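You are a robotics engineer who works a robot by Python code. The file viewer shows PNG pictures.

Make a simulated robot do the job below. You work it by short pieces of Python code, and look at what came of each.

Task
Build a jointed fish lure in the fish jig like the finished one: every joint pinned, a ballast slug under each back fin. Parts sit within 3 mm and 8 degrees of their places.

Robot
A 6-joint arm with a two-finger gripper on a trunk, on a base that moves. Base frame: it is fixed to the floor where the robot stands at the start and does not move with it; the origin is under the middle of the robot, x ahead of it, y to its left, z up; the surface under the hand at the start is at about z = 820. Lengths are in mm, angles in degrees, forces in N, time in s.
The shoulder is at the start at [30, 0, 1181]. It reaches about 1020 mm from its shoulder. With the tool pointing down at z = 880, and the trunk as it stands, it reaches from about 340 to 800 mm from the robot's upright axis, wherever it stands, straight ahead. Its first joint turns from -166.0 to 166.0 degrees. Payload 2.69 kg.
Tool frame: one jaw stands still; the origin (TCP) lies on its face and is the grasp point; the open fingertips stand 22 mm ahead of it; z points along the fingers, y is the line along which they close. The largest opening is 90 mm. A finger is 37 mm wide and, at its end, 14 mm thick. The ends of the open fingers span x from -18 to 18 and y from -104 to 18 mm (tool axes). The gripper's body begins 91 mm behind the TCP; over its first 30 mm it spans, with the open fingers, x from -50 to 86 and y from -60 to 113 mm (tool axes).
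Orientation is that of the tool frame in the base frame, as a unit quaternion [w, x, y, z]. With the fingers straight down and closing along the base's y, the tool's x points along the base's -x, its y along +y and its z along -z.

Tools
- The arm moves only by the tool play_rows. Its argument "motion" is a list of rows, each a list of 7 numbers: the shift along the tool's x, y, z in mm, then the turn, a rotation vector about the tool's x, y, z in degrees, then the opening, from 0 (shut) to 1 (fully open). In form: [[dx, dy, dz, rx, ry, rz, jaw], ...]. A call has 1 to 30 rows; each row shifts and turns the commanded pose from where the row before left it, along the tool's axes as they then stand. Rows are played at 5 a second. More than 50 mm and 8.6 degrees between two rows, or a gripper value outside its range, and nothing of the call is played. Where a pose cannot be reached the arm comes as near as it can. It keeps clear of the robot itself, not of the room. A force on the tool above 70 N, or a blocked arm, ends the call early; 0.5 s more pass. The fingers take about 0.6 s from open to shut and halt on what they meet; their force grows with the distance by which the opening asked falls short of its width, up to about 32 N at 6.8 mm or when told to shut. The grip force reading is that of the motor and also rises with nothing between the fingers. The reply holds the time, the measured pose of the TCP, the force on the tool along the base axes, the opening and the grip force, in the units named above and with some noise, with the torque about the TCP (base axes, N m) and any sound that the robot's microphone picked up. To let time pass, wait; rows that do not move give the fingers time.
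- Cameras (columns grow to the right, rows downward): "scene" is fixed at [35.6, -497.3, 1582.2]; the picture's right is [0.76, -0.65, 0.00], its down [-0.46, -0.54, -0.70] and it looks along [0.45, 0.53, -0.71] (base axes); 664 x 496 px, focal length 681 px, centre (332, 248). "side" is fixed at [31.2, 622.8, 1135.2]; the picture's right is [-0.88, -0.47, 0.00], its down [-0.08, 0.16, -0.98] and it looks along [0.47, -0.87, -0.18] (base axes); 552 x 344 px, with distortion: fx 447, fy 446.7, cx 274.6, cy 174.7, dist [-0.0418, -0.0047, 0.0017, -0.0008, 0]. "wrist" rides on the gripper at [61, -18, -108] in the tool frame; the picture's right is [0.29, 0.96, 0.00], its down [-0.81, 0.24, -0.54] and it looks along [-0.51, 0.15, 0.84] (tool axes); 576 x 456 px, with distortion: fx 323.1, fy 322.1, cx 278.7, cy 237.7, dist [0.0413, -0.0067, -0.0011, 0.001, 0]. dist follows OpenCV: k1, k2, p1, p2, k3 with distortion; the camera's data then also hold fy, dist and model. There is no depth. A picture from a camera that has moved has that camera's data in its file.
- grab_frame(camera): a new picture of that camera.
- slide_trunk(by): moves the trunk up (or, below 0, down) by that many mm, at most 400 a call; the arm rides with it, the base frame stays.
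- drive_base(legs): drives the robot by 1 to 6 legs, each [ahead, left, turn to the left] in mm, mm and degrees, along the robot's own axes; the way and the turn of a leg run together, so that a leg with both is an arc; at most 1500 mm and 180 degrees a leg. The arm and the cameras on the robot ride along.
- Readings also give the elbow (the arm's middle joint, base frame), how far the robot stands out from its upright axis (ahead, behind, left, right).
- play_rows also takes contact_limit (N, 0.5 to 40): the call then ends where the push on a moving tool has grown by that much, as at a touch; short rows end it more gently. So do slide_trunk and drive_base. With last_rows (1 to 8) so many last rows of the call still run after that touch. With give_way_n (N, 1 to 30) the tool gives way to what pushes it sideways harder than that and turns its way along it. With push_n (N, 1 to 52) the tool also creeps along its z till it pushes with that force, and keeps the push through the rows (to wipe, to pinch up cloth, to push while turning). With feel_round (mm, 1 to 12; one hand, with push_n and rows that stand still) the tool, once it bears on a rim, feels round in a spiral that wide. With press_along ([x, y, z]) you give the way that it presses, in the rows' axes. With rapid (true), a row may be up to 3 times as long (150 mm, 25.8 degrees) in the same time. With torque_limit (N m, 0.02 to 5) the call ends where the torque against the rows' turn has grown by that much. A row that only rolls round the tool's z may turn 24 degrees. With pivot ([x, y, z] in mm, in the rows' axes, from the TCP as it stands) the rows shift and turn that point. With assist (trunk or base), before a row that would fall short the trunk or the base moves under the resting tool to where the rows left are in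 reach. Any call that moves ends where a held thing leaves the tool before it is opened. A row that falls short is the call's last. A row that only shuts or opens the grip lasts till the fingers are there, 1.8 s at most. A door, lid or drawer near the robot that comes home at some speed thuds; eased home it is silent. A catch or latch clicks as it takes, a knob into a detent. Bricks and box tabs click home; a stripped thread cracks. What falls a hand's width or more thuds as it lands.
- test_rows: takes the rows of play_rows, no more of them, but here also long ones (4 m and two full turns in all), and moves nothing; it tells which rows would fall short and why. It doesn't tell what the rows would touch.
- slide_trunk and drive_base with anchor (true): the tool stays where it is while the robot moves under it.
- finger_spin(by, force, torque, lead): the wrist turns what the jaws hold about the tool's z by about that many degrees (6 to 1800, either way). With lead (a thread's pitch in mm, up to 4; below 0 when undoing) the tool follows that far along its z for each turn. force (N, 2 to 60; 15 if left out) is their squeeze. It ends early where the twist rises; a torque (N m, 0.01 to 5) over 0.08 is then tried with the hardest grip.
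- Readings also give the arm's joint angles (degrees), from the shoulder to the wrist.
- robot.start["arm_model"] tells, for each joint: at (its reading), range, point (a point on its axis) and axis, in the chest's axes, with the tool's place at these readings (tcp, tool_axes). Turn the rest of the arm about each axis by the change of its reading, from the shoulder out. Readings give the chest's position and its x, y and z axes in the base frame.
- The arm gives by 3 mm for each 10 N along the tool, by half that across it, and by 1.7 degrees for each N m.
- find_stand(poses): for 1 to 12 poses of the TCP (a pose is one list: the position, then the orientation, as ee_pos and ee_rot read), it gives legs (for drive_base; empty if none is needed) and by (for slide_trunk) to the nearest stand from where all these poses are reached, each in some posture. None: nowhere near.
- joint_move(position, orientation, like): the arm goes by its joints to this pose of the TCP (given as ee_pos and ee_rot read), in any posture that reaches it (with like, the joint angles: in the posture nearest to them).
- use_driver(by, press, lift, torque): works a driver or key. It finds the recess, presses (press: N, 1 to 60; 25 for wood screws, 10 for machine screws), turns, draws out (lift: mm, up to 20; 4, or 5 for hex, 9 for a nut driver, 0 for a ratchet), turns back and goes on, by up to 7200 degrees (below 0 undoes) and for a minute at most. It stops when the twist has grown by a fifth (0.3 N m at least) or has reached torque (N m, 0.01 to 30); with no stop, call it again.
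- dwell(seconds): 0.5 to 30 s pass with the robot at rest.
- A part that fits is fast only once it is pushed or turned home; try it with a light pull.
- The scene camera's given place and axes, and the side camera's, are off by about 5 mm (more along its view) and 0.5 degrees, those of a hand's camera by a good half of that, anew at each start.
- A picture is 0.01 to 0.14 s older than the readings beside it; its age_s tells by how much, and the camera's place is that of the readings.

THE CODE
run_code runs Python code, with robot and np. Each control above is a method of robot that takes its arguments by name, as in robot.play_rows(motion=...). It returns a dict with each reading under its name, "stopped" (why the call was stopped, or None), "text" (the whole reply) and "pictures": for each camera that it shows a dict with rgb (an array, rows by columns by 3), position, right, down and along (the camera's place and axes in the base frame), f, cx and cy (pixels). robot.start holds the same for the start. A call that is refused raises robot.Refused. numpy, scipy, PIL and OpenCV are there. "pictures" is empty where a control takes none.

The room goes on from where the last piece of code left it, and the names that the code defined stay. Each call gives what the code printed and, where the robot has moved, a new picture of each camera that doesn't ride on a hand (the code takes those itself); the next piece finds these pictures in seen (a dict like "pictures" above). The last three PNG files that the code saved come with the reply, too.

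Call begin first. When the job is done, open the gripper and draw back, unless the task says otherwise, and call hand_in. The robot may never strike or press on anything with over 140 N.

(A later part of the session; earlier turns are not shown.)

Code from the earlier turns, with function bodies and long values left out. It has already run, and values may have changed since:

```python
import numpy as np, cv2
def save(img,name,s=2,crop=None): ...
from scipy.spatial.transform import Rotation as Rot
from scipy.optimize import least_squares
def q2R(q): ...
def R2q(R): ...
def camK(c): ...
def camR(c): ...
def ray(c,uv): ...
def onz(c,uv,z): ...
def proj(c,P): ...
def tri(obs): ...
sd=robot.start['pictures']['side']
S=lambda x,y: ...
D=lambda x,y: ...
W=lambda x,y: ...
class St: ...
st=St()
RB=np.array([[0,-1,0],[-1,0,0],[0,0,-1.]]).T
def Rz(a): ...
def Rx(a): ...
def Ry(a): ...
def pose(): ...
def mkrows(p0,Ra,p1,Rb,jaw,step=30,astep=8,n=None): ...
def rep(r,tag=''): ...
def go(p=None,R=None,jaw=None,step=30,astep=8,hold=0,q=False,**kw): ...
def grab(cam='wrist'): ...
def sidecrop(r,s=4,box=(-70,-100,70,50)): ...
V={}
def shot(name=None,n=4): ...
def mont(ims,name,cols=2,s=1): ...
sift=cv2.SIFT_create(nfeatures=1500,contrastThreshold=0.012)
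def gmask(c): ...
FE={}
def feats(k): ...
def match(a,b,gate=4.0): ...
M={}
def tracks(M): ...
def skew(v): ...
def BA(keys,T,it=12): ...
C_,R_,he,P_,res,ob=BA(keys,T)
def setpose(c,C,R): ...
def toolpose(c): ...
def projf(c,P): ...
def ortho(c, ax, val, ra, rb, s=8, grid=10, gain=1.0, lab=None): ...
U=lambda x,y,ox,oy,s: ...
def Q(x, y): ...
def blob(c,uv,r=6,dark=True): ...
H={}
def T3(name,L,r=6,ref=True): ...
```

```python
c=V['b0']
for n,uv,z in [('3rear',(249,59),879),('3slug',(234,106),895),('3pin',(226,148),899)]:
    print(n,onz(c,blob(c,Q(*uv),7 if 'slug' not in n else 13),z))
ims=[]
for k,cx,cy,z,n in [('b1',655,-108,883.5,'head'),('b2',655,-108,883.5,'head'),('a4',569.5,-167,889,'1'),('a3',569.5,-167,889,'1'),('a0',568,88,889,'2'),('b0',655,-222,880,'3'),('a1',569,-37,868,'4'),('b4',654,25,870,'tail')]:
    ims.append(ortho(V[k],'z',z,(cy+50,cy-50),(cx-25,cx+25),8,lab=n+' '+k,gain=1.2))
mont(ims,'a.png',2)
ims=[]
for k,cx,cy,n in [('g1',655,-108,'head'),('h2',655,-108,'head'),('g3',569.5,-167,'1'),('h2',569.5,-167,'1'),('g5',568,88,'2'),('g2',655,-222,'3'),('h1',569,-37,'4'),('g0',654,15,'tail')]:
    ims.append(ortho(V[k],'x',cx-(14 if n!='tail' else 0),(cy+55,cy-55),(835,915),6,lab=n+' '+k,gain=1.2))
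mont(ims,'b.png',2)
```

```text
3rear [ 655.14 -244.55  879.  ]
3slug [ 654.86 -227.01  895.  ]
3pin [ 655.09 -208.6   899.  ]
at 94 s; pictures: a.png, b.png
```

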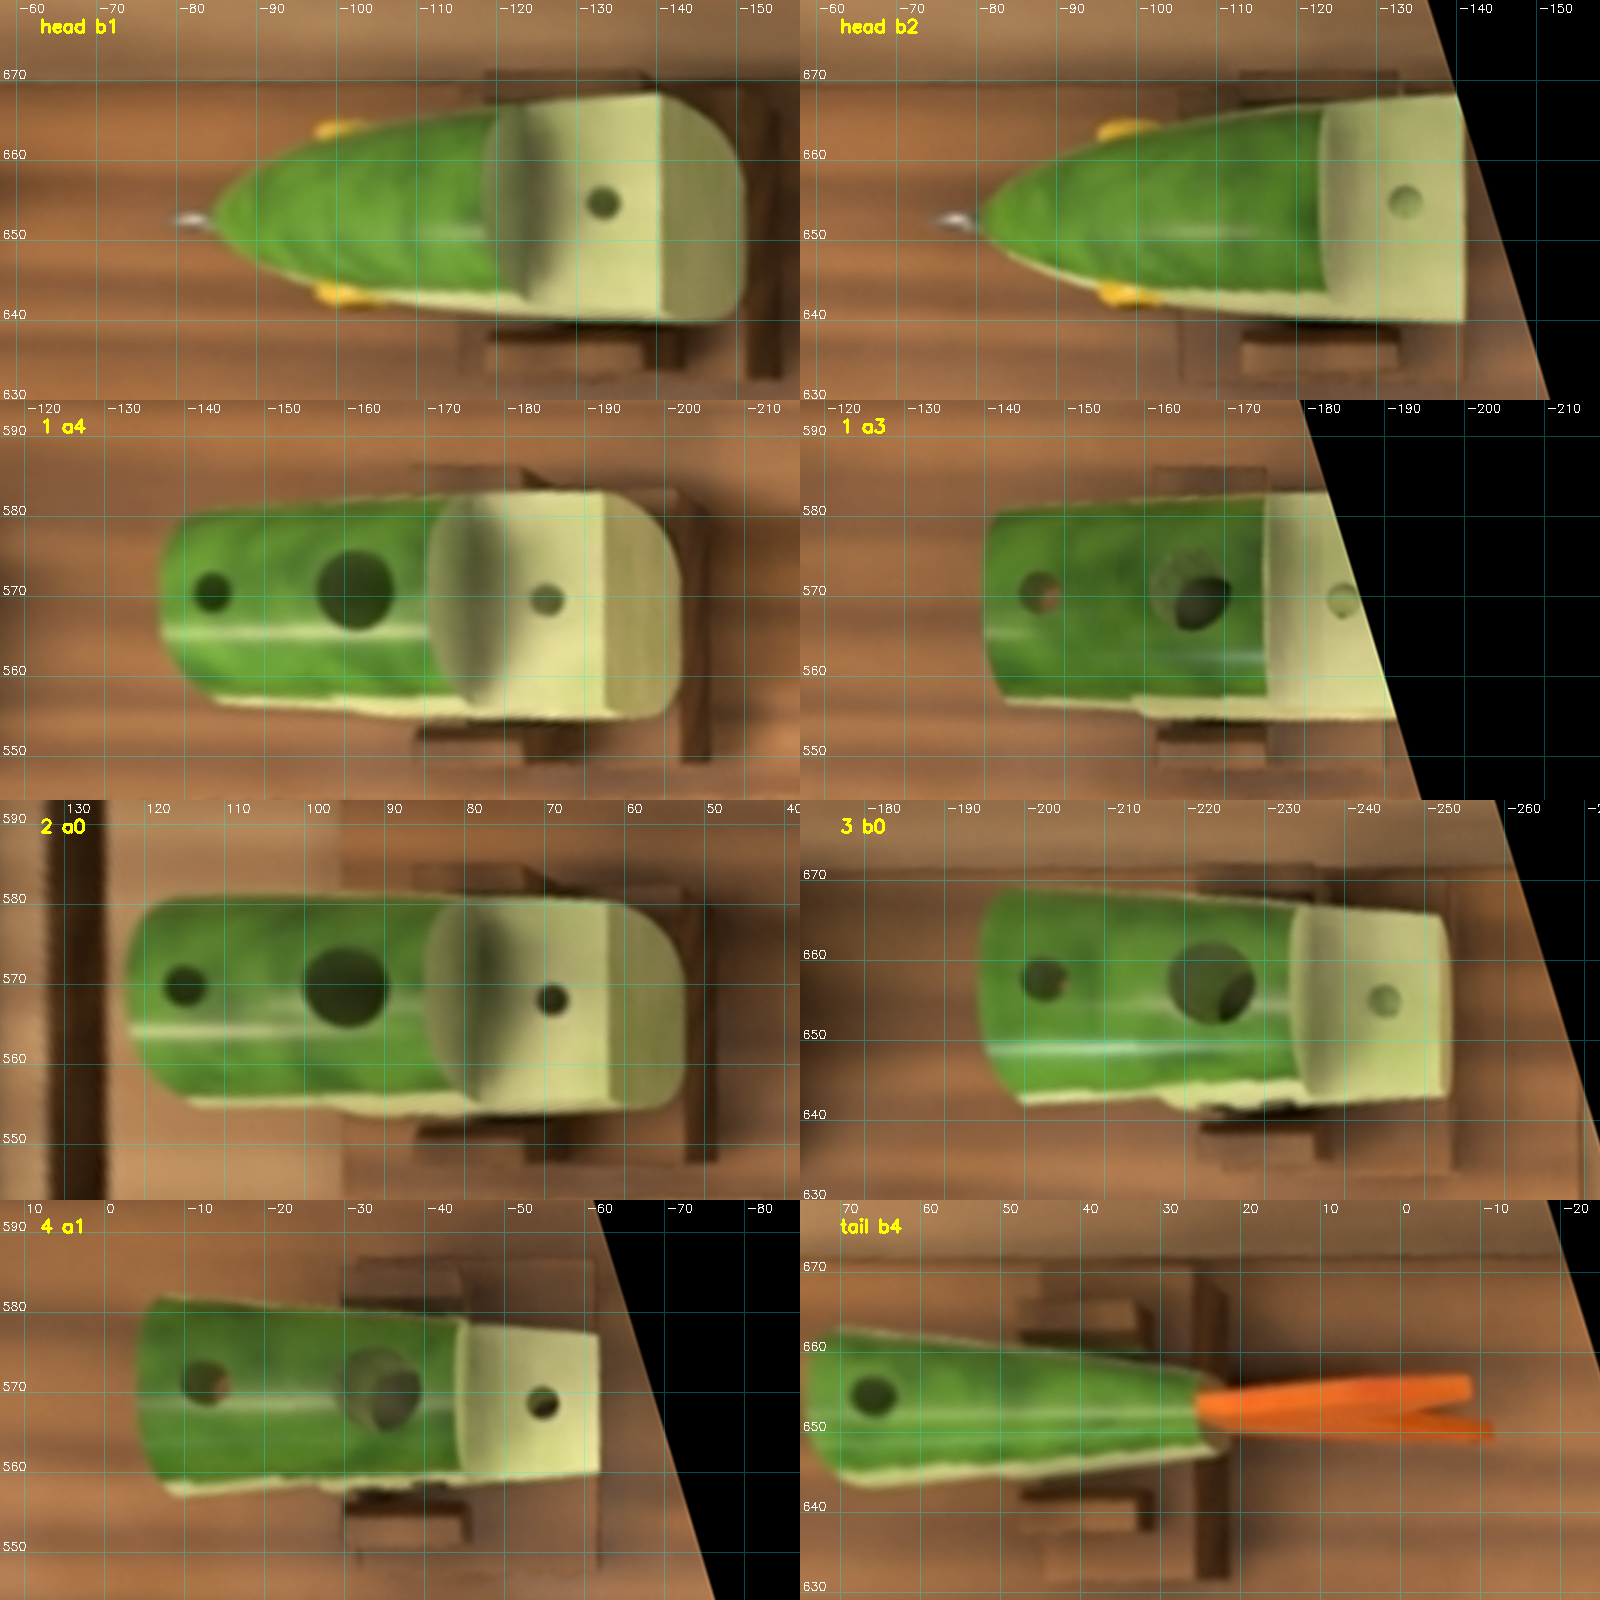

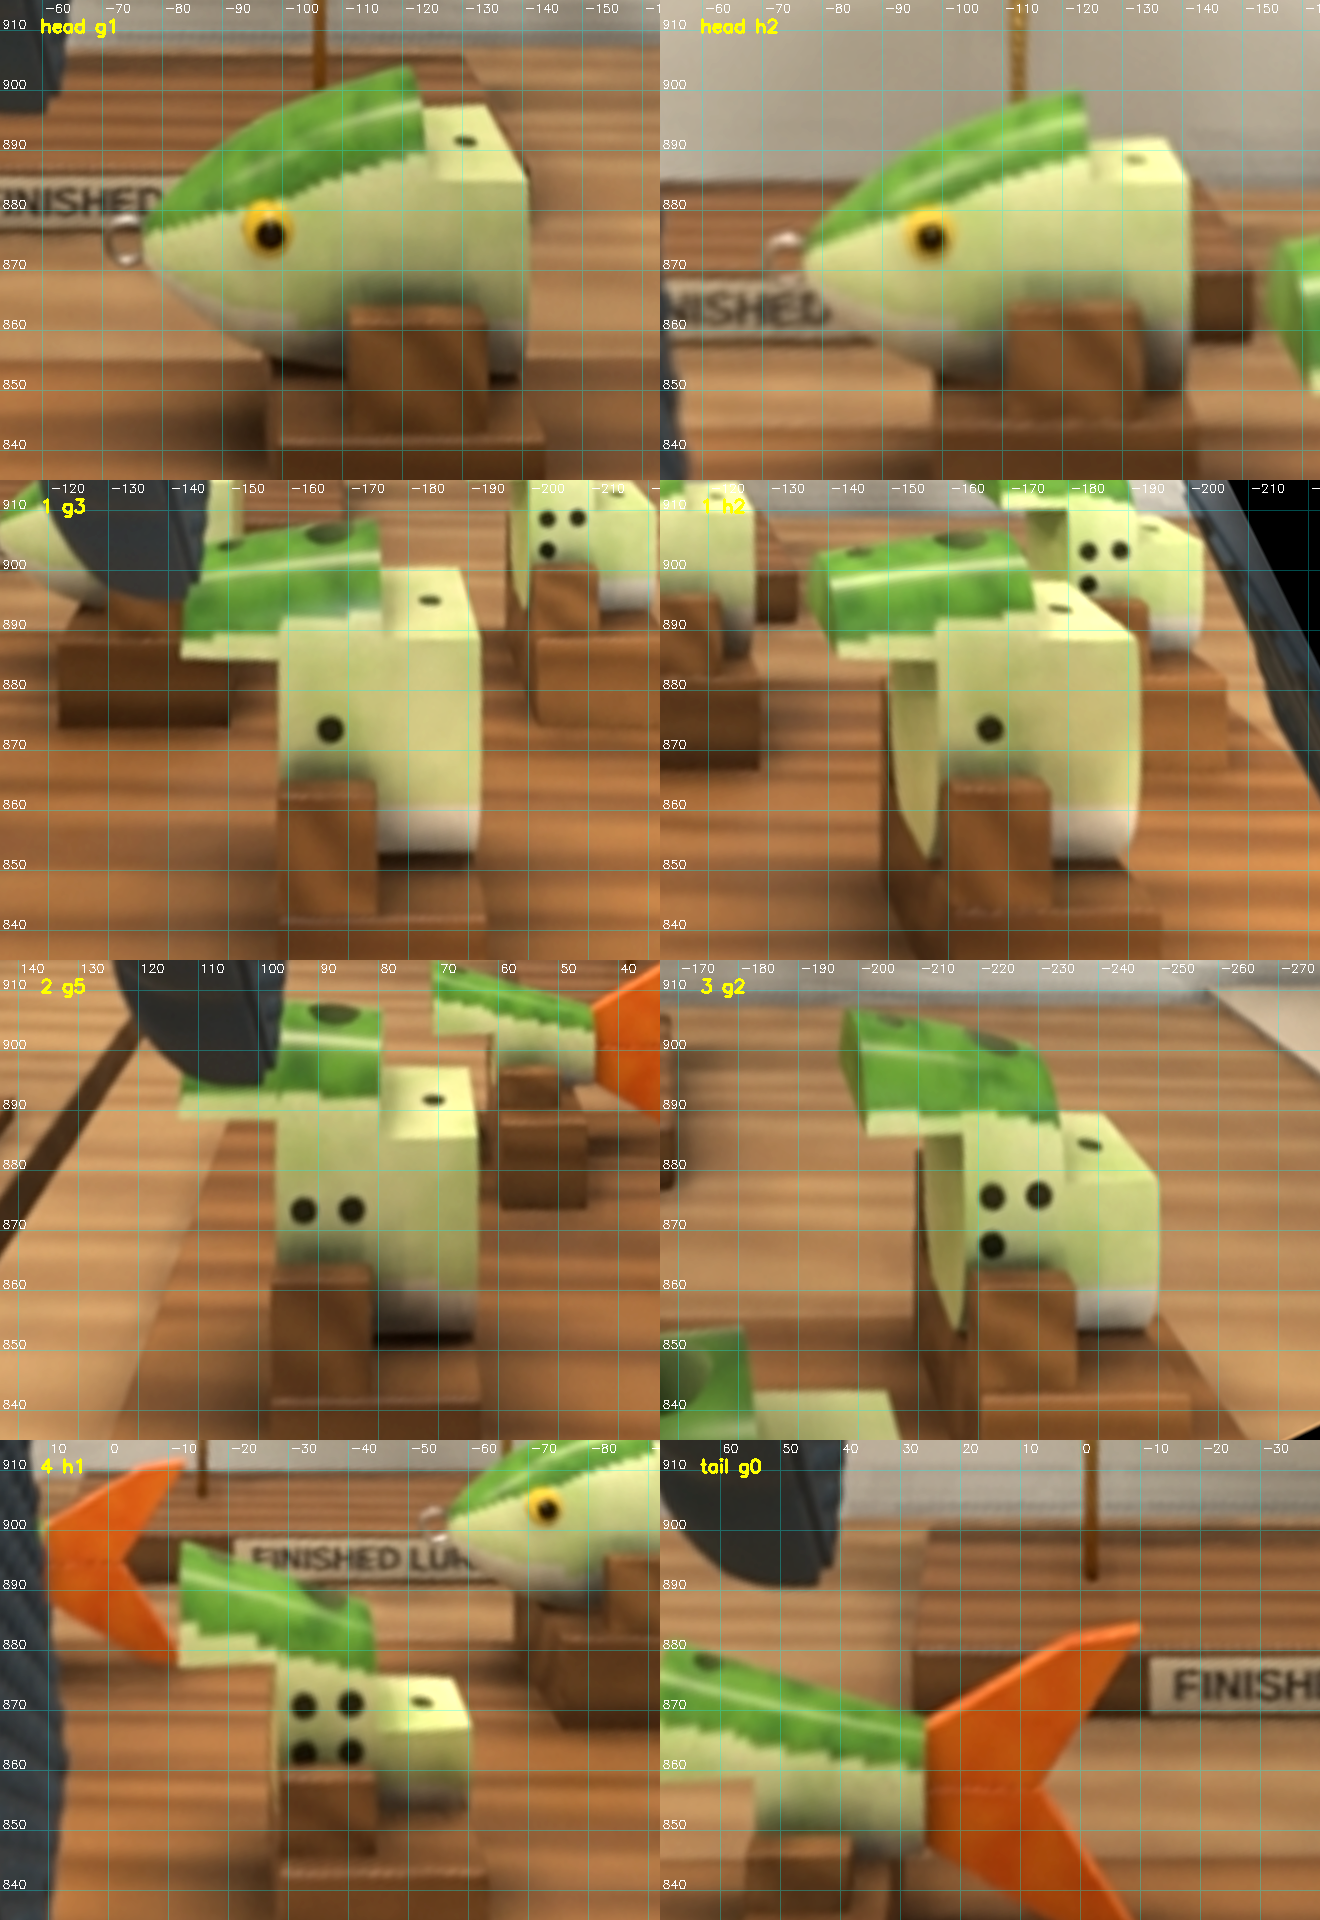

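```python
def Qf(x,y):
    u,v=Q(x,y);return (575-u,455-v)
print('pin5',tri([(V['s3'],Q(223,782)),(V['s4'],Q(880,680)),(V['s5'],Q(1542,520)),(V['h0'],Qf(461,386)),(V['h1'],Qf(907,331)),(V['h2'],Qf(1383,285))]))
print('slug1',tri([(V['s3'],Q(239,717)),(V['s4'],Q(897,592)),(V['h0'],Qf(545,425)),(V['h1'],Qf(981,366)),(V['h2'],Qf(1452,317)),(V['a1'],Q(1035,161))]))
print('slug4',tri([(V['s2'],Q(1517,160)),(V['h1'],Qf(1206,436)),(V['h2'],Qf(1641,374)),(V['h3'],Qf(188,817)),(V['a2'],Q(1693,111))]))
mont([ortho(V['h0'],'x',484,(150,-40),(820,870),9,gain=1.3),ortho(V['h2'],'x',484.5,(10,-180),(820,870),9,gain=1.3),ortho(V['s4'],'z',842,(150,-40),(465,505),9,gain=1.3),ortho(V['s0'],'z',842,(-90,-280),(465,505),9,gain=1.3)],'a.png',1)
```

```text
pin5 (array([478.19,  18.06, 854.15]), [0.3, 1.5, 0.6, 0.4, 0.5, 1.0])
slug1 (array([478.96, -17.3 , 846.13]), [2.6, 1.1, 3.4, 1.1, 0.9, 0.7])
slug4 (array([ 479.83, -107.26,  846.08]), [1.8, 1.7, 1.3, 0.3, 0.7])
at 94 s; pictures: a.png
```

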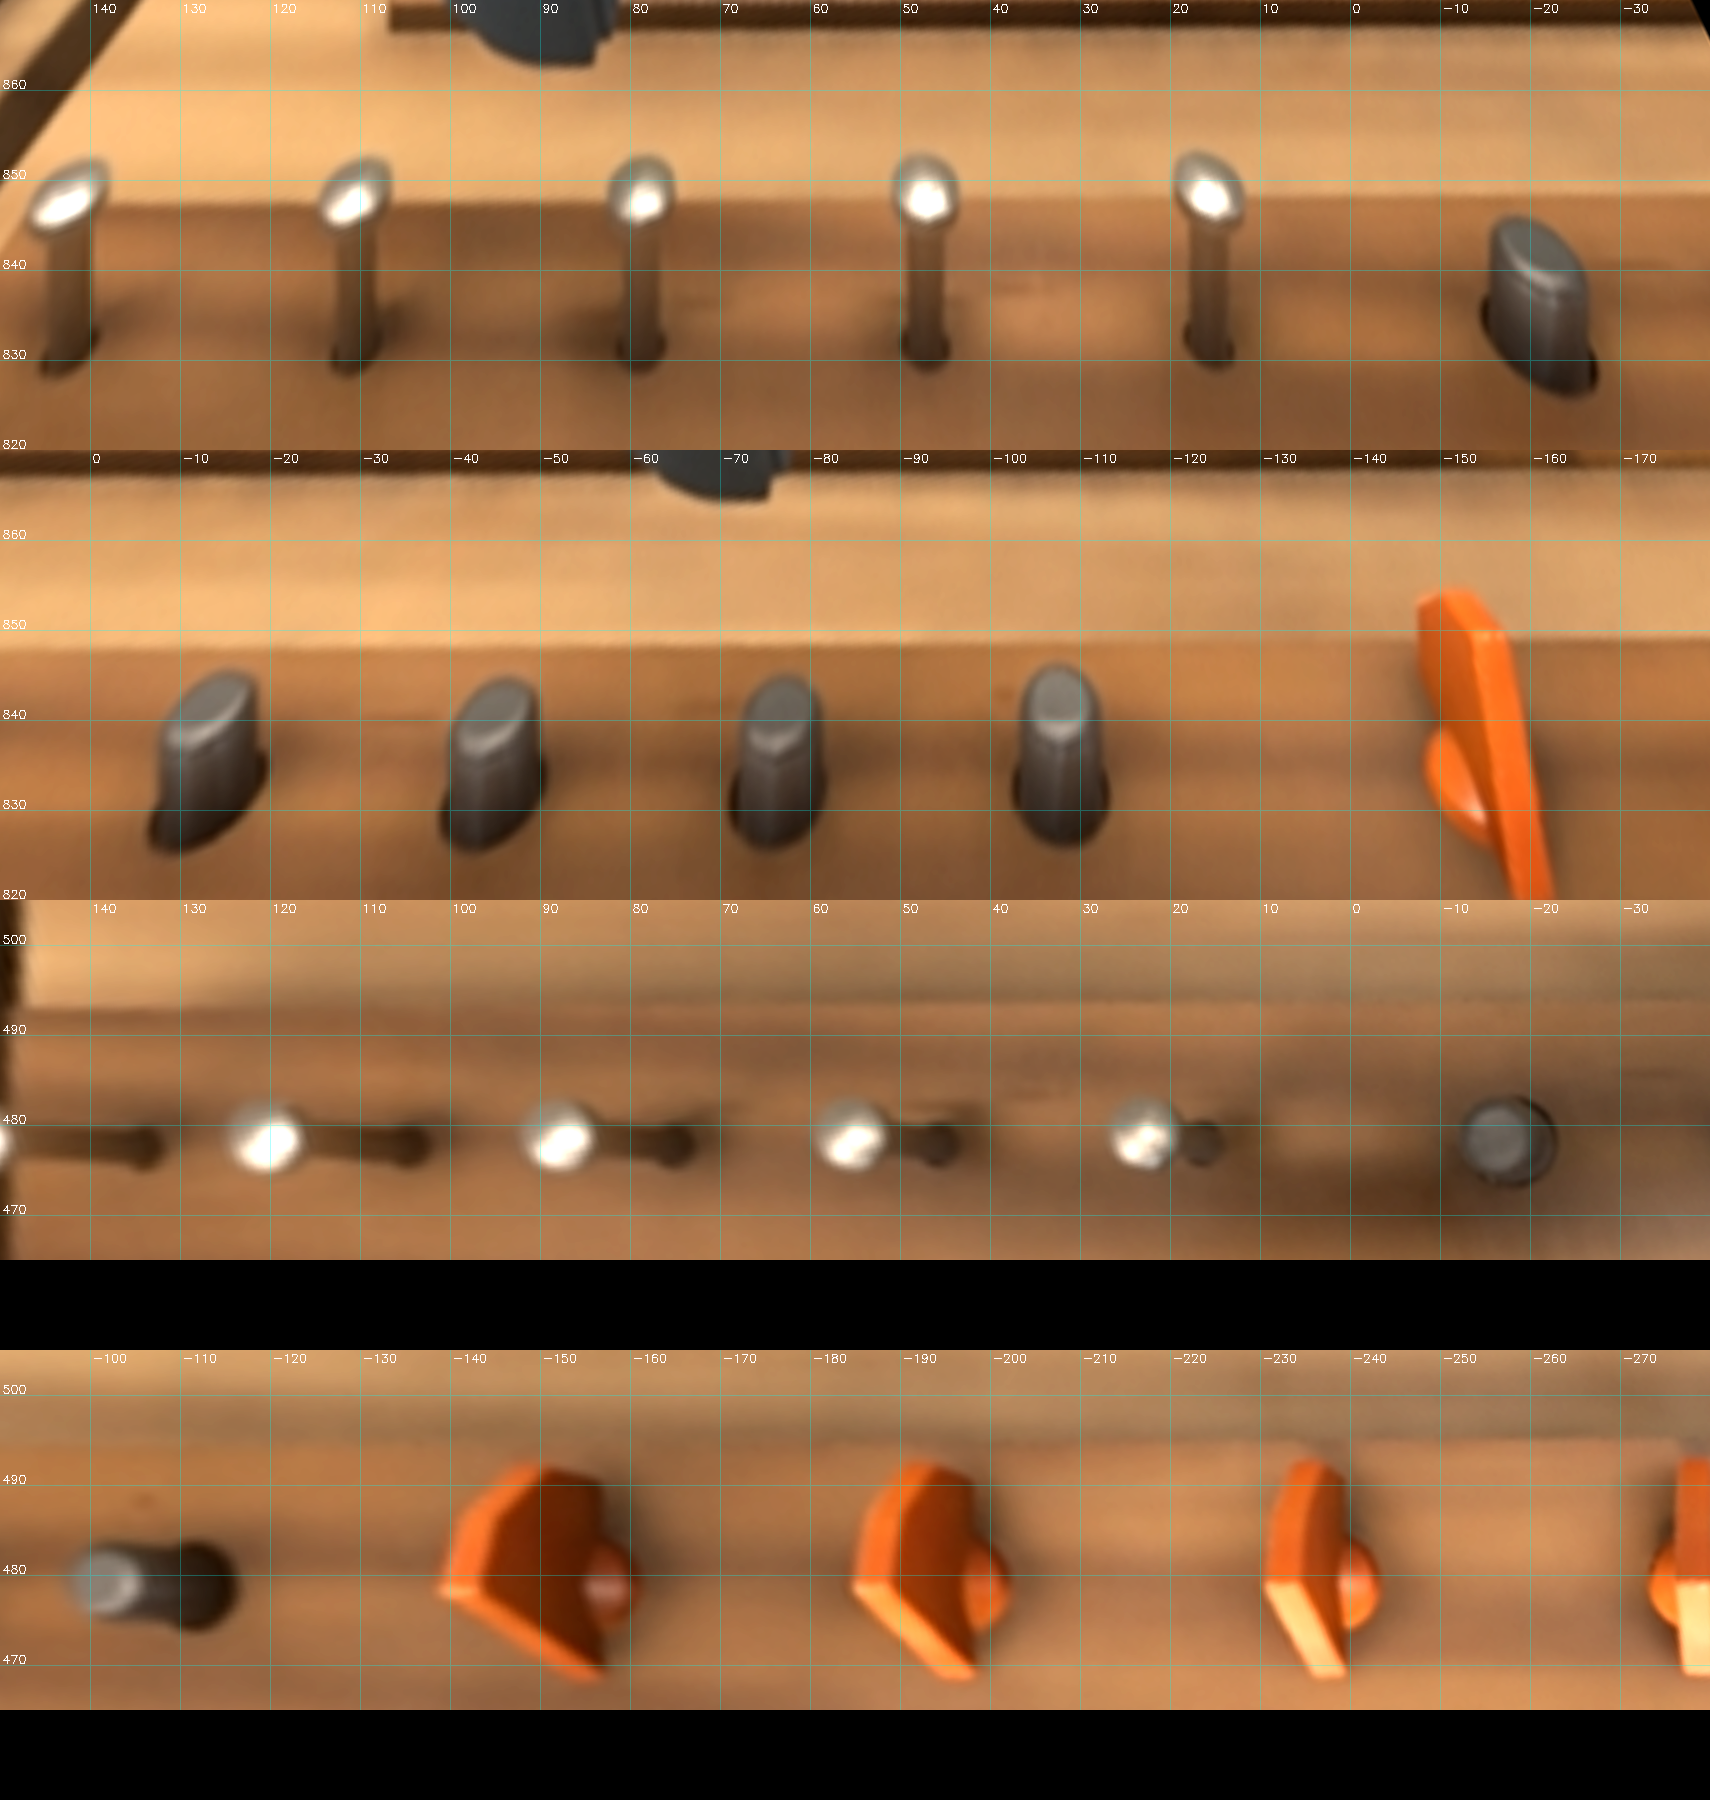

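```python
mont([ortho(V['h0'],'x',478.2,(150,-40),(820,865),9,gain=1.3,grid=5),ortho(V['h2'],'x',479.2,(10,-180),(820,865),9,gain=1.3,grid=5),ortho(V['h3'],'x',479.7,(-90,-280),(820,865),9,gain=1.3,grid=5),
 np.hstack([ortho(V['s0'],'y',-158,(455,505),(825,870),9,gain=1.2,grid=5),ortho(sd,'x',478.2,(150,10),(820,865),9,grid=5)])],'a.png',1)
mont([ortho(V[k],'z',837,(150,-120),(460,500),6.5,gain=1.4,grid=10) for k in ['s3','s4','s5','h0','h2']],'b.png',1)
```

```text
at 94 s; pictures: a.png, b.png
```

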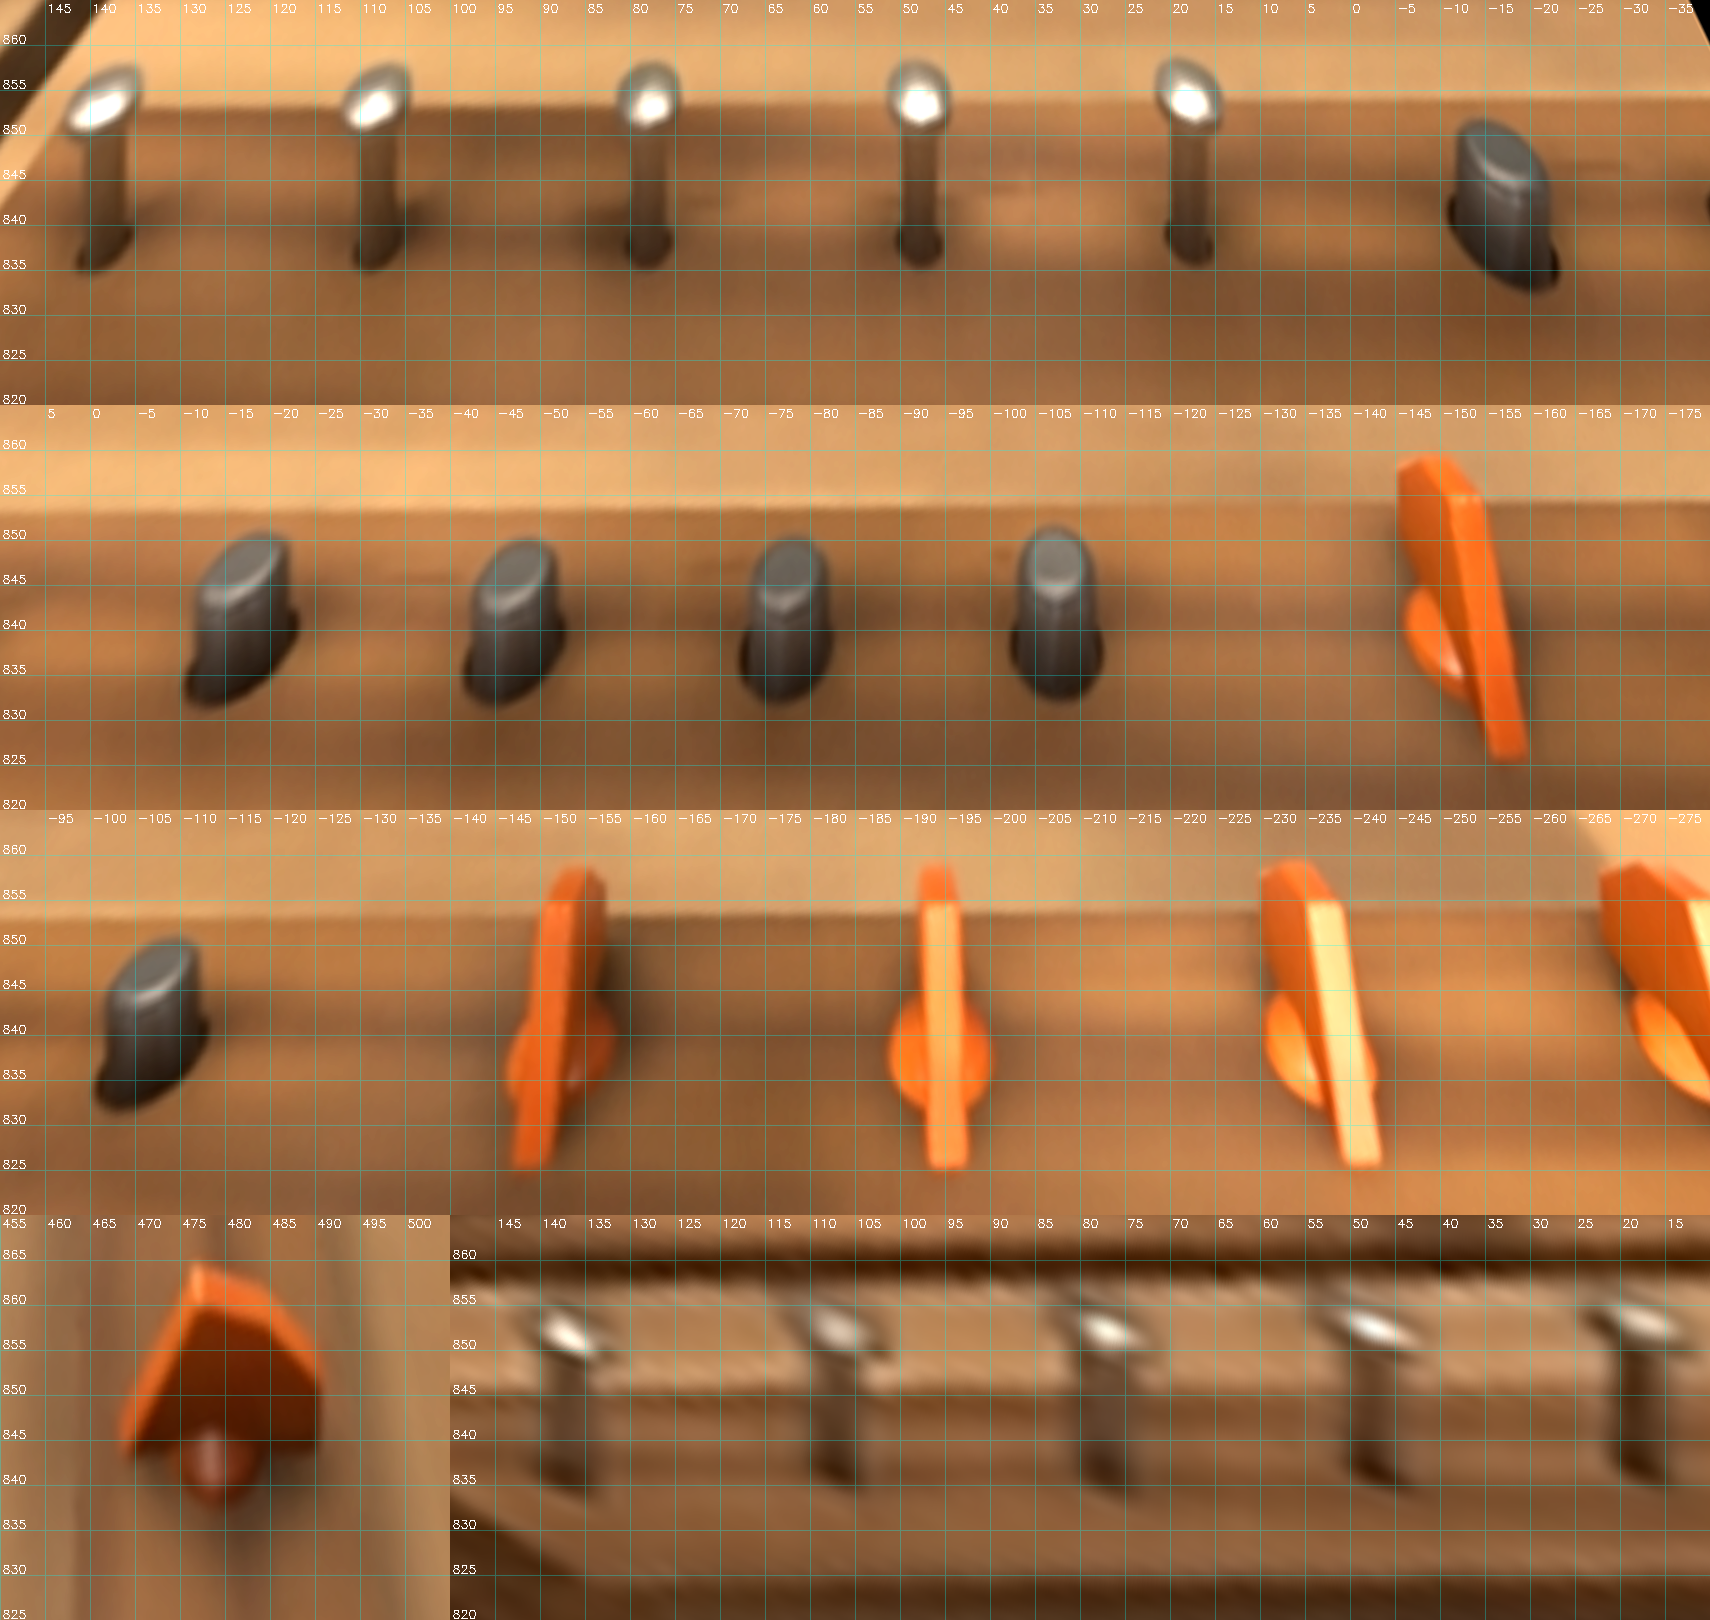

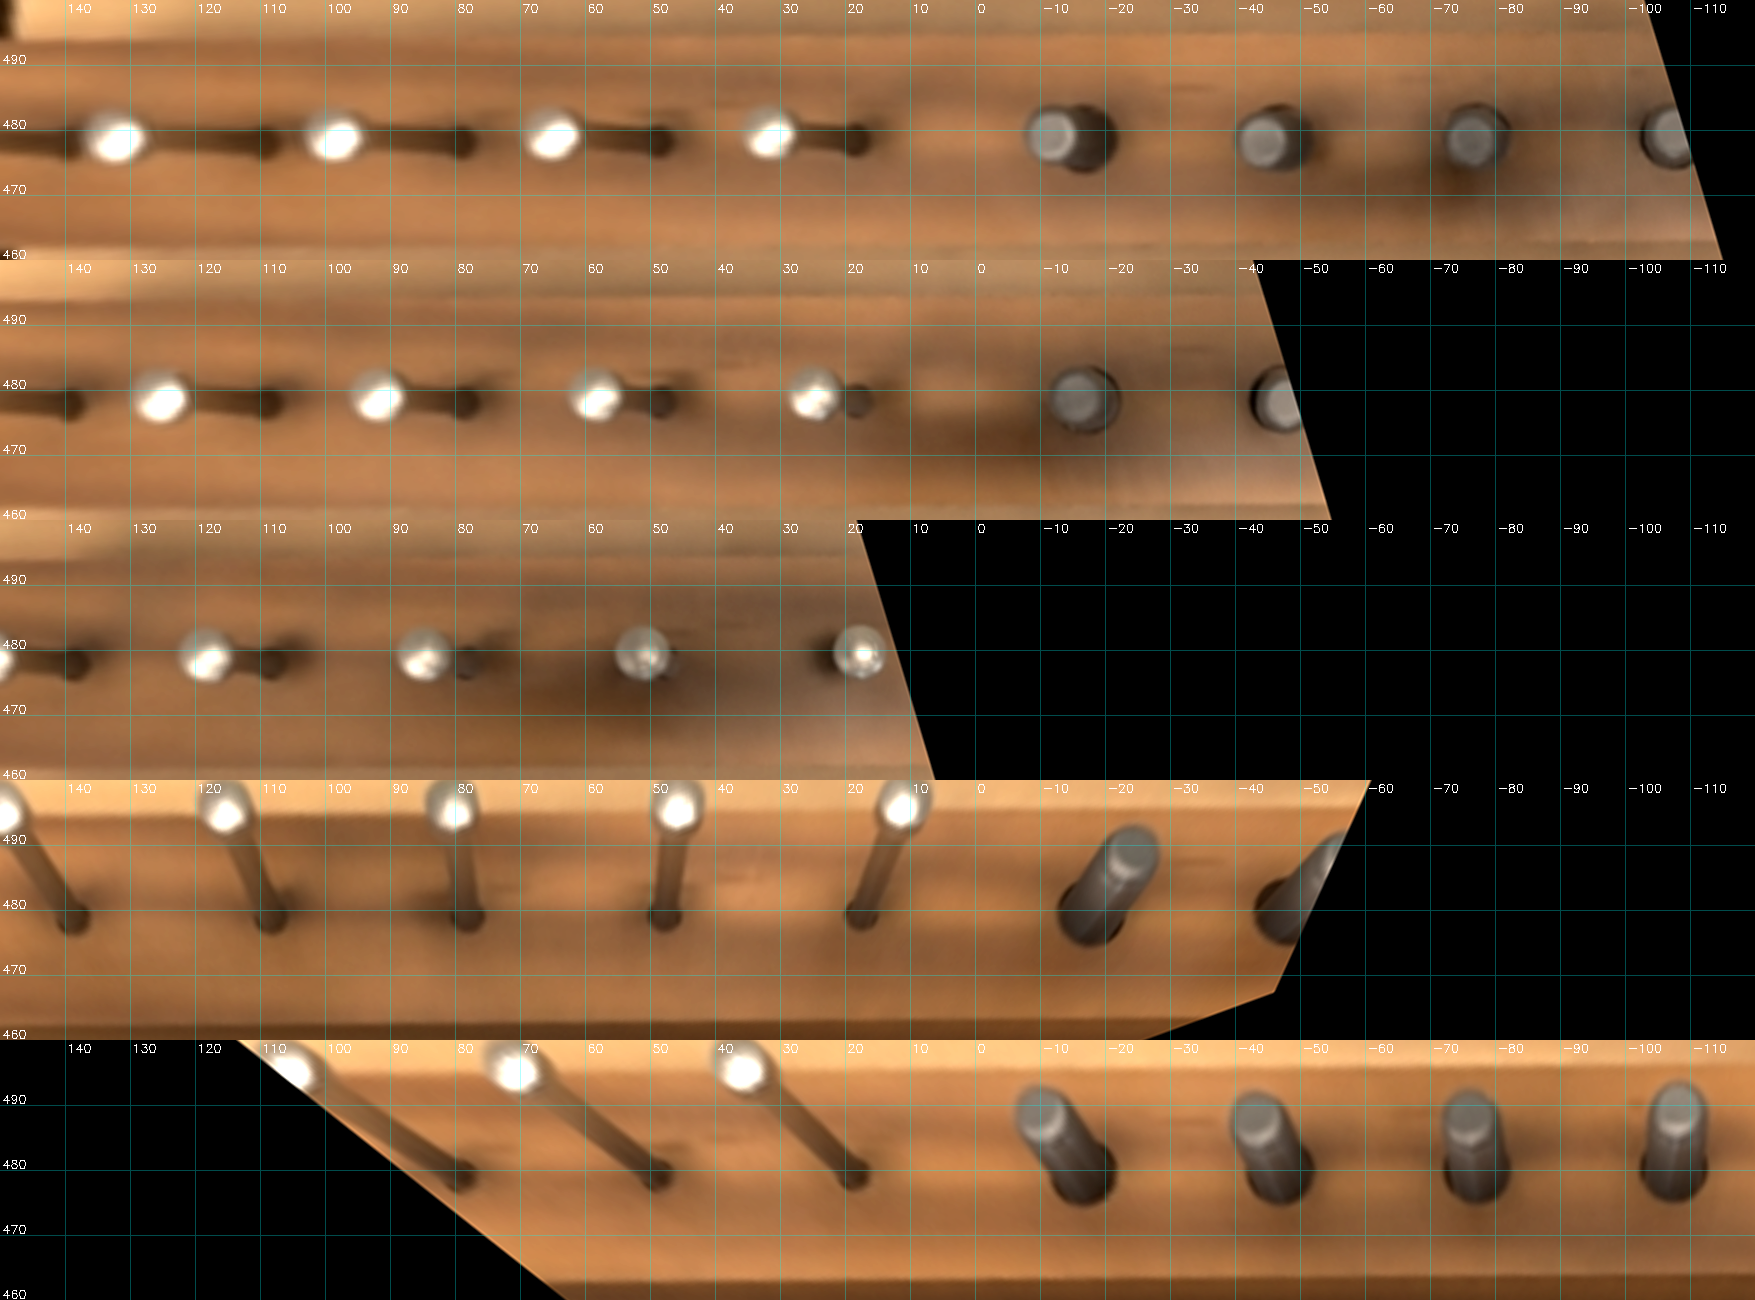

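```python
def featc(c,mask=None):
    g=cv2.cvtColor(c['rgb'],cv2.COLOR_RGB2GRAY)
    kp,de=sift.detectAndCompute(g,gmask(c) if mask is None else mask)
    de=np.sqrt(de/(de.sum(1,keepdims=True)+1e-6))
    uv=np.array([x.pt for x in kp])-0.25;K,d=camK(c)
    n=cv2.undistortPoints(uv.reshape(-1,1,2),K,d).reshape(-1,2)
    return uv,n,de.astype(np.float32),np.array([x.size for x in kp])
def buildmap(M):
    MP=[];MD=[];MI=[];MC=[]
    for t in tracks(M):
        if len(set(k for k,i in t))<2 or len(t)>1.3*len(set(k for k,i in t))+1: continue
        t=list({k:(k,i) for k,i in t}.values())
        while len(t)>=2:
            X,e=tri([(V[k],FE[k][0][i]) for k,i in t])
            if max(e)<1.0: break
            t.pop(int(np.argmax(e)))
        if len(t)<2: continue
        A=np.zeros((3,3))
        for k,i in t:
            v=X-V[k]['position'];d=np.linalg.norm(v);v/=d;A+=(np.eye(3)-np.outer(v,v))/(d/323*max(.35,FE[k][3][i]*.1))**2
        for k,i in t: MD.append(FE[k][2][i]);MI.append(len(MP))
        MP.append(X);MC.append(np.linalg.inv(A+1e-4*np.eye(3))*(1 if len(t)>2 else 2))
    return dict(P=np.array(MP),D=np.array(MD),I=np.array(MI),C=np.array(MC))
MAP=buildmap(M);print(len(MAP['P']))
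DEAD=[]  # boxes (lo,hi) whose map points are no longer valid
def localize(c,verbose=False):
    C0,R0_=c['raw'] if 'raw' in c else (np.array(c['position']),camR(c))
    C0=C0+R0_@he[:3];R0_=R0_@Rot.from_rotvec(he[3:]).as_matrix()
    setpose(c,C0,R0_)
    uv,n,de,sz=c['fe']=featc(c)
    P=MAP['P'];ok=np.ones(len(P),bool)
    for lo,hi in DEAD: ok&=~np.all((P>lo)&(P<hi),1)
    x=np.zeros(6)
    for gate in (9,3):
        pu=projf(c,P);z=((P-c['position'])@camR(c))[:,2]
        vis=ok&(z>60)&(pu[:,0]>0)&(pu[:,0]<576)&(pu[:,1]>0)&(pu[:,1]<456)
        sel=np.where(vis[MAP['I']])[0];I=MAP['I'][sel]
        d=np.sqrt(np.maximum(2-2*de@MAP['D'][sel].T,0));dd=np.hypot(uv[:,None,0]-pu[I][None,:,0],uv[:,None,1]-pu[I][None,:,1])
        d[dd>gate]=9;j=d.argmin(1);g=np.where(d[np.arange(len(j)),j]<(0.42 if gate>5 else 0.5))[0];pi=I[j[g]]
        X=(P[pi]-c['position'])@camR(c);J=np.zeros((len(g),2,3));J[:,0,0]=J[:,1,1]=1/X[:,2];J[:,:,2]=-X[:,:2]/X[:,2:]**2;J=323*J@camR(c).T
        S_=J@MAP['C'][pi]@J.transpose(0,2,1)+np.eye(2)*(np.maximum(.35,sz[g]*.1)**2)[:,None,None]
        Wt=np.linalg.inv(np.linalg.cholesky(S_))
        def res(x):
            X=(P[pi]-C0-x[:3])@(R0_@Rot.from_rotvec(np.radians(x[3:])).as_matrix())
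            return np.einsum('nij,nj->ni',Wt,(X[:,:2]/X[:,2:]-n[g])*323)
        for sc_ in ((6,3,1.5,1.5) if gate>5 else (1.5,1.5,1.5)):
            w=1/np.sqrt(1+(np.linalg.norm(res(x),axis=1)/sc_)**2)
            o=least_squares(lambda x:np.r_[(res(x)*w[:,None]).ravel(),x[:3]/0.9,x[3:]/0.08],x,method='lm');x=o.x
        setpose(c,C0+x[:3],R0_@Rot.from_rotvec(np.radians(x[3:])).as_matrix())
    c['nin']=int((np.linalg.norm(res(x),axis=1)<2).sum());c['sd']=np.sqrt(np.diag(np.linalg.inv(o.jac.T@o.jac)))
    c['tcp'],c['tR']=toolpose(c)
    if verbose: print('  loc n',c['nin'],'sd',c['sd'][:3],'tcp',c['tcp'],'-cp',c['tcp']-c['cp'],'rot',np.degrees(Rot.from_matrix(c['tR']@c['cR'].T).as_rotvec()))
    return c
def look(name=None,v=True,n=3): return localize(shot(name,n),v)
go([400,-10,950],RB,jaw=0.5)
go([358,-10,925],hold=3,q=True);look()
for d in [(0,0,0),(1,0,0),(1,0,0),(-1,0,0),(-1,0,0),(0,1,0),(0,1,0),(0,-1,0),(0,-1,0),(0,0,1),(0,0,1),(0,0,-1),(0,0,-1),(0,0,-5),(0,0,-5)]:
    go(st.cp+d,hold=2,q=True);print(d,end='');look()
```

```text
3366
 t 96.3 p [395.7 -10.1 943.7] err [-4.3 -0.1 -6.3] rerr [  4.15  -3.01 -18.31] F [0.0, -0.5, -0.3] w 45.1 g 0.0 stop None 
  loc n 71 sd [0.25 0.18 0.36] tcp [359.25   4.16 915.01] -cp [ 1.25 14.16 -9.99] rot [  4.    -3.01 -18.46]
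(0, 0, 0)  loc n 76 sd [0.24 0.18 0.36] tcp [359.3    4.1  915.18] -cp [ 1.3  14.1  -9.82] rot [  4.02  -3.   -18.47]
(1, 0, 0)  loc n 79 sd [0.25 0.2  0.38] tcp [359.9    3.37 915.44] -cp [ 0.9  13.37 -9.56] rot [  4.05  -3.13 -18.44]
(1, 0, 0)  loc n 71 sd [0.23 0.17 0.37] tcp [360.58   2.37 915.09] -cp [ 0.58 12.37 -9.91] rot [  3.99  -3.12 -18.43]
(-1, 0, 0)  loc n 77 sd [0.25 0.2  0.39] tcp [359.66   2.92 915.19] -cp [ 0.66 12.92 -9.81] rot [  4.05  -3.09 -18.42]
(-1, 0, 0)  loc n 79 sd [0.23 0.17 0.37] tcp [358.72   3.76 915.66] -cp [ 0.72 13.76 -9.34] rot [  3.98  -3.14 -18.42]
(0, 1, 0)  loc n 73 sd [0.23 0.18 0.4 ] tcp [358.57   5.13 915.88] -cp [ 0.57 14.13 -9.12] rot [  4.02  -3.17 -18.36]
(0, 1, 0)  loc n 80 sd [0.26 0.2  0.37] tcp [359.48   6.37 915.83] -cp [ 1.48 14.37 -9.17] rot [  4.04  -3.   -18.52]
(0, -1, 0)  loc n 75 sd [0.24 0.17 0.35] tcp [358.45   5.25 915.98] -cp [ 0.45 14.25 -9.02] rot [  4.08  -3.11 -18.44]
(0, -1, 0)  loc n 69 sd [0.24 0.17 0.37] tcp [359.17   4.56 915.59] -cp [ 1.17 14.56 -9.41] rot [  4.01  -3.09 -18.44]
(0, 0, 1)  loc n 88 sd [0.22 0.16 0.35] tcp [358.63   4.11 916.68] -cp [ 0.63 14.11 -9.32] rot [  4.02  -3.08 -18.48]
(0, 0, 1)  loc n 75 sd [0.25 0.18 0.38] tcp [358.29   3.76 917.22] -cp [ 0.29 13.76 -9.78] rot [  4.03  -3.06 -18.45]
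(0, 0, -1)  loc n 71 sd [0.23 0.17 0.38] tcp [358.18   3.64 916.59] -cp [ 0.18 13.64 -9.41] rot [  4.    -3.05 -18.45]
(0, 0, -1)  loc n 77 sd [0.25 0.19 0.36] tcp [358.77   4.07 915.15] -cp [ 0.77 14.07 -9.85] rot [  4.03  -3.03 -18.4 ]
(0, 0, -5)  loc n 84 sd [0.23 0.18 0.38] tcp [358.68   3.15 909.93] -cp [  0.68  13.15 -10.07] rot [  3.97  -2.85 -18.5 ]
(0, 0, -5)  loc n 71 sd [0.22 0.17 0.35] tcp [359.52   4.03 905.96] -cp [ 1.52 14.03 -9.04] rot [  3.89  -2.77 -18.5 ]
at 109 s; pictures: scene, side
```

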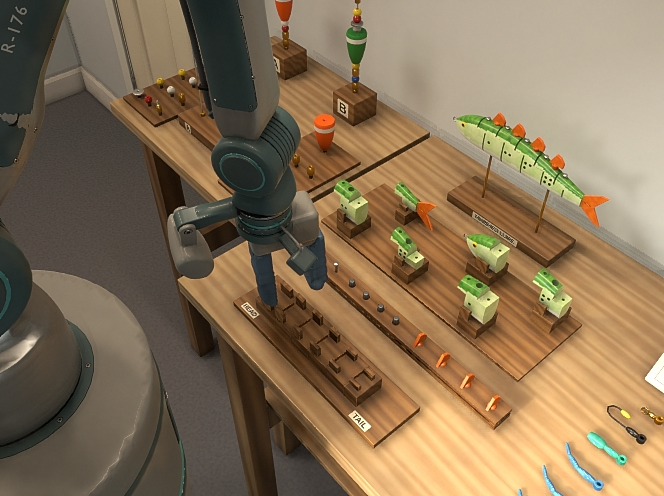

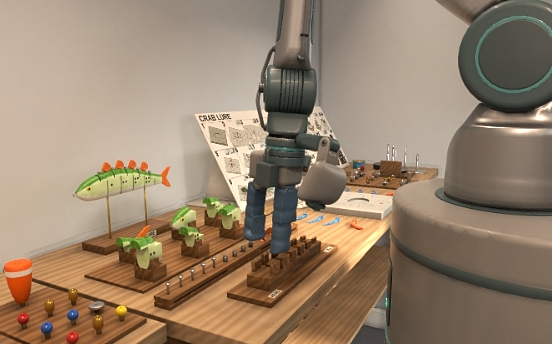

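```python
def sync(vis=True):
    if vis:
        c=look(v=False); st.cp=c['tcp'].copy(); st.cR=c['tR'].copy()
    else:
        st.cp,st.cR=pose()
class Short(Exception): pass
def extra(r):
    return [l for l in r['text'].split('\n') if not any(l.startswith(k) for k in ['time_s','ee_pos','ee_rot','contact_force','wrist_torque','gripper_width','grip_force','joint angles','elbow','joints allow','trunk travel','robot x','stands out','chest','mean force'])]
def go(p=None,R=None,jaw=None,step=30,astep=8,hold=0,q=False,n=None,chk=True,**kw):
    p=st.cp.copy() if p is None else np.array(p,float)
    R=st.cR.copy() if R is None else R
    jaw=st.jaw if jaw is None else jaw
    rows=mkrows(st.cp,st.cR,p,R,jaw,step,astep,n)+[[0,0,0,0,0,0,float(jaw)]]*hold
    st.jaw=jaw
    while rows:
        r=robot.play_rows(motion=rows[:30],**kw); rows=rows[30:]; st.last=r
        if r['stopped'] or any('short' in l for l in extra(r)): break
    st.cp=p;st.cR=R
    ex=extra(r)
    if not q or r['stopped']: rep(r)
    if ex: print('   >>',ex)
    mp,mR=pose();ea=np.degrees(np.linalg.norm(Rot.from_matrix(mR@R.T).as_rotvec()));ep=np.linalg.norm(mp-p)
    if r['stopped']:
        st.cp=mp
        if ea>1.5: st.cR=mR
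        if 'contact_limit' not in kw: raise Short('stopped')
    elif chk and (ep>8 or ea>2.5):
        rep(r);st.cp,st.cR=mp,mR; raise Short('pose off')
    return r
print(st.last['text'])
sync()
go([400,-10,950]);go([400,-10,950],RB)
go([358,-10,925],hold=3);look();print(st.last['text'])
```

```text
time_s: 108.5
ee_pos: [359.5, 4.4, 905.9]
ee_rot: [0.041, -0.584, 0.81, 0.007]
contact_force: [-0.4, -0.2, 0.4]
mean force: [-0.11, -0.15, -0.33]
wrist_torque: [-0.02, -0.03, 0.0]
gripper_width: 45.1
grip_force: 0.1
joint angles: [1.7, 29.8, 0.0, 144.5, -122.2, -4.1, 49.2]
elbow: [265.4, -8.1, 1514.8]
joints allow a turn about the tool's z of: [130.0, -230.0]
trunk travel left (down, up): [-250.0, 290.0]
robot x, y, heading: [-3.1, 3.7, 0.2]
stands out: [425.0, 270.0, 270.0, 270.0]
chest position: [2.8, -1.1, 1181.9]
chest axes: [[1.0, 0.0, -0.0024], [0.0, 1.0, 0.0], [0.0024, 0.0, 1.0]]
 t 110.2 p [398.5  -9.7 950.9] err [-1.5  0.3  0.9] rerr [ 0.5  -0.47  0.  ] F [0.3, -0.2, -0.2] w 45.1 g 0.1 stop None 
 t 110.8 p [395.9  -8.2 950. ] err [-4.1  1.8  0. ] rerr [  4.06  -2.44 -12.26] F [0.0, -0.2, 0.8] w 45.1 g 0.0 stop None 
   >> ['out of reach, approached as far as the arm can: row 2 (row 2: joint 4 at its end (1 is at the shoulder); short by 2.0 mm and 7.0 degrees)']
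 t 110.8 p [395.9  -8.2 950. ] err [-4.1  1.8  0. ] rerr [  4.06  -2.44 -12.26] F [0.0, -0.2, 0.8] w 45.1 g 0.0 stop None 
Traceback (most recent call last):
  File "code23", line 33, in <module>
    go([400,-10,950]);go([400,-10,950],RB)
                      ~~^^^^^^^^^^^^^^^^^^
  File "code23", line 29, in go
    rep(r);st.cp,st.cR=mp,mR; raise Short('pose off')
                              ^^^^^^^^^^^^^^^^^^^^^^^
Short: pose off
at 111 s; pictures: scene, side
```

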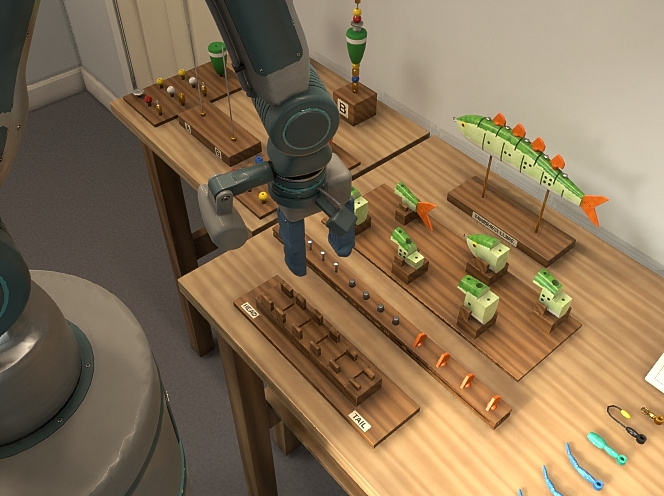

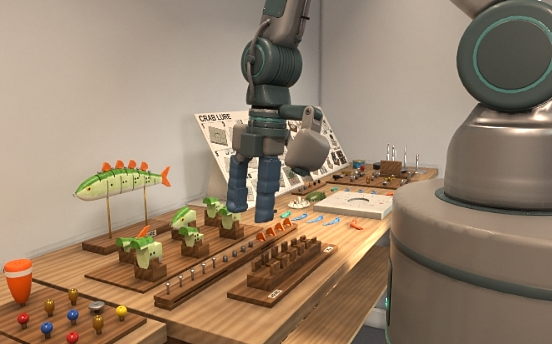

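```python
r=robot.slide_trunk(by=120);st.last=r;print(r['ee_pos'],r['joint angles'])
r=robot.joint_move(position=[450,-10,1200],orientation=[float(v) for v in R2q(RB)],like=[1.5,10,0,124,0,45,-91]);st.last=r;print(r['text'])
st.cp=np.array([450,-10,1200.]);st.cR=RB.copy()
r=robot.slide_trunk(by=-150);st.last=r;st.cp[2]-=150;rep(r)
go([450,-10,1170])
r=robot.slide_trunk(by=-130);st.last=r;st.cp[2]-=130;rep(r);print(r['text'])
```

```text
[396.5, -8.5, 1068.9] [4.0, 24.5, 0.0, 138.3, -164.2, -15.0, 83.3]
time_s: 117.4
ee_pos: [450.8, -9.8, 1198.9]
ee_rot: [0.0, -0.707, 0.708, 0.001]
contact_force: [-0.8, 0.1, -0.5]
wrist_torque: [0.02, -0.03, 0.0]
gripper_width: 45.1
grip_force: 0.0
joint angles: [1.3, 13.5, 0.0, 123.5, 0.2, 43.0, -91.4]
elbow: [164.6, -3.3, 1685.2]
trunk travel left (down, up): [-370.0, 170.0]
robot x, y, heading: [-3.1, 3.7, 0.2]
stands out: [514.0, 270.0, 270.0, 270.0]
chest position: [3.4, -0.4, 1300.9]
chest axes: [[1.0, 0.0, -0.0024], [0.0, 1.0, 0.0001], [0.0024, -0.0001, 1.0]]
 t 119.8 p [ 450.6  -10.3 1050.6] err [ 0.6 -0.3  0.6] rerr [ 0.16  0.16 -0.16] F [-0.4, -0.3, -0.4] w 45.1 g 0.1 stop None 
 t 121.7 p [ 449.5   -8.6 1170.6] err [-0.5  1.4  0.6] rerr [ 0.16  0.16 -0.16] F [-0.2, -0.6, -0.3] w 45.1 g 0.0 stop None 
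 t 123.9 p [ 451.5   -9.3 1040. ] err [1.5 0.7 0. ] rerr [ 0.16  0.16 -0.16] F [0.1, 1.0, 0.1] w 45.1 g 0.0 stop None 
time_s: 123.9
ee_pos: [451.5, -9.3, 1040.0]
ee_rot: [0.0, -0.706, 0.708, 0.002]
contact_force: [0.1, 1.0, 0.1]
wrist_torque: [0.0, 0.02, -0.02]
gripper_width: 45.1
grip_force: 0.0
joint angles: [1.4, 4.3, 0.0, 114.0, 0.1, 61.7, -91.3]
elbow: [101.1, -0.7, 1424.3]
trunk travel left (down, up): [-90.0, 450.0]
robot x, y, heading: [-3.1, 3.7, 0.2]
stands out: [515.0, 270.0, 270.0, 270.0]
chest position: [2.6, -0.8, 1020.4]
chest axes: [[1.0, 0.0, -0.002], [0.0, 1.0, 0.0], [0.002, 0.0, 1.0]]
at 124 s; pictures: scene, side
```

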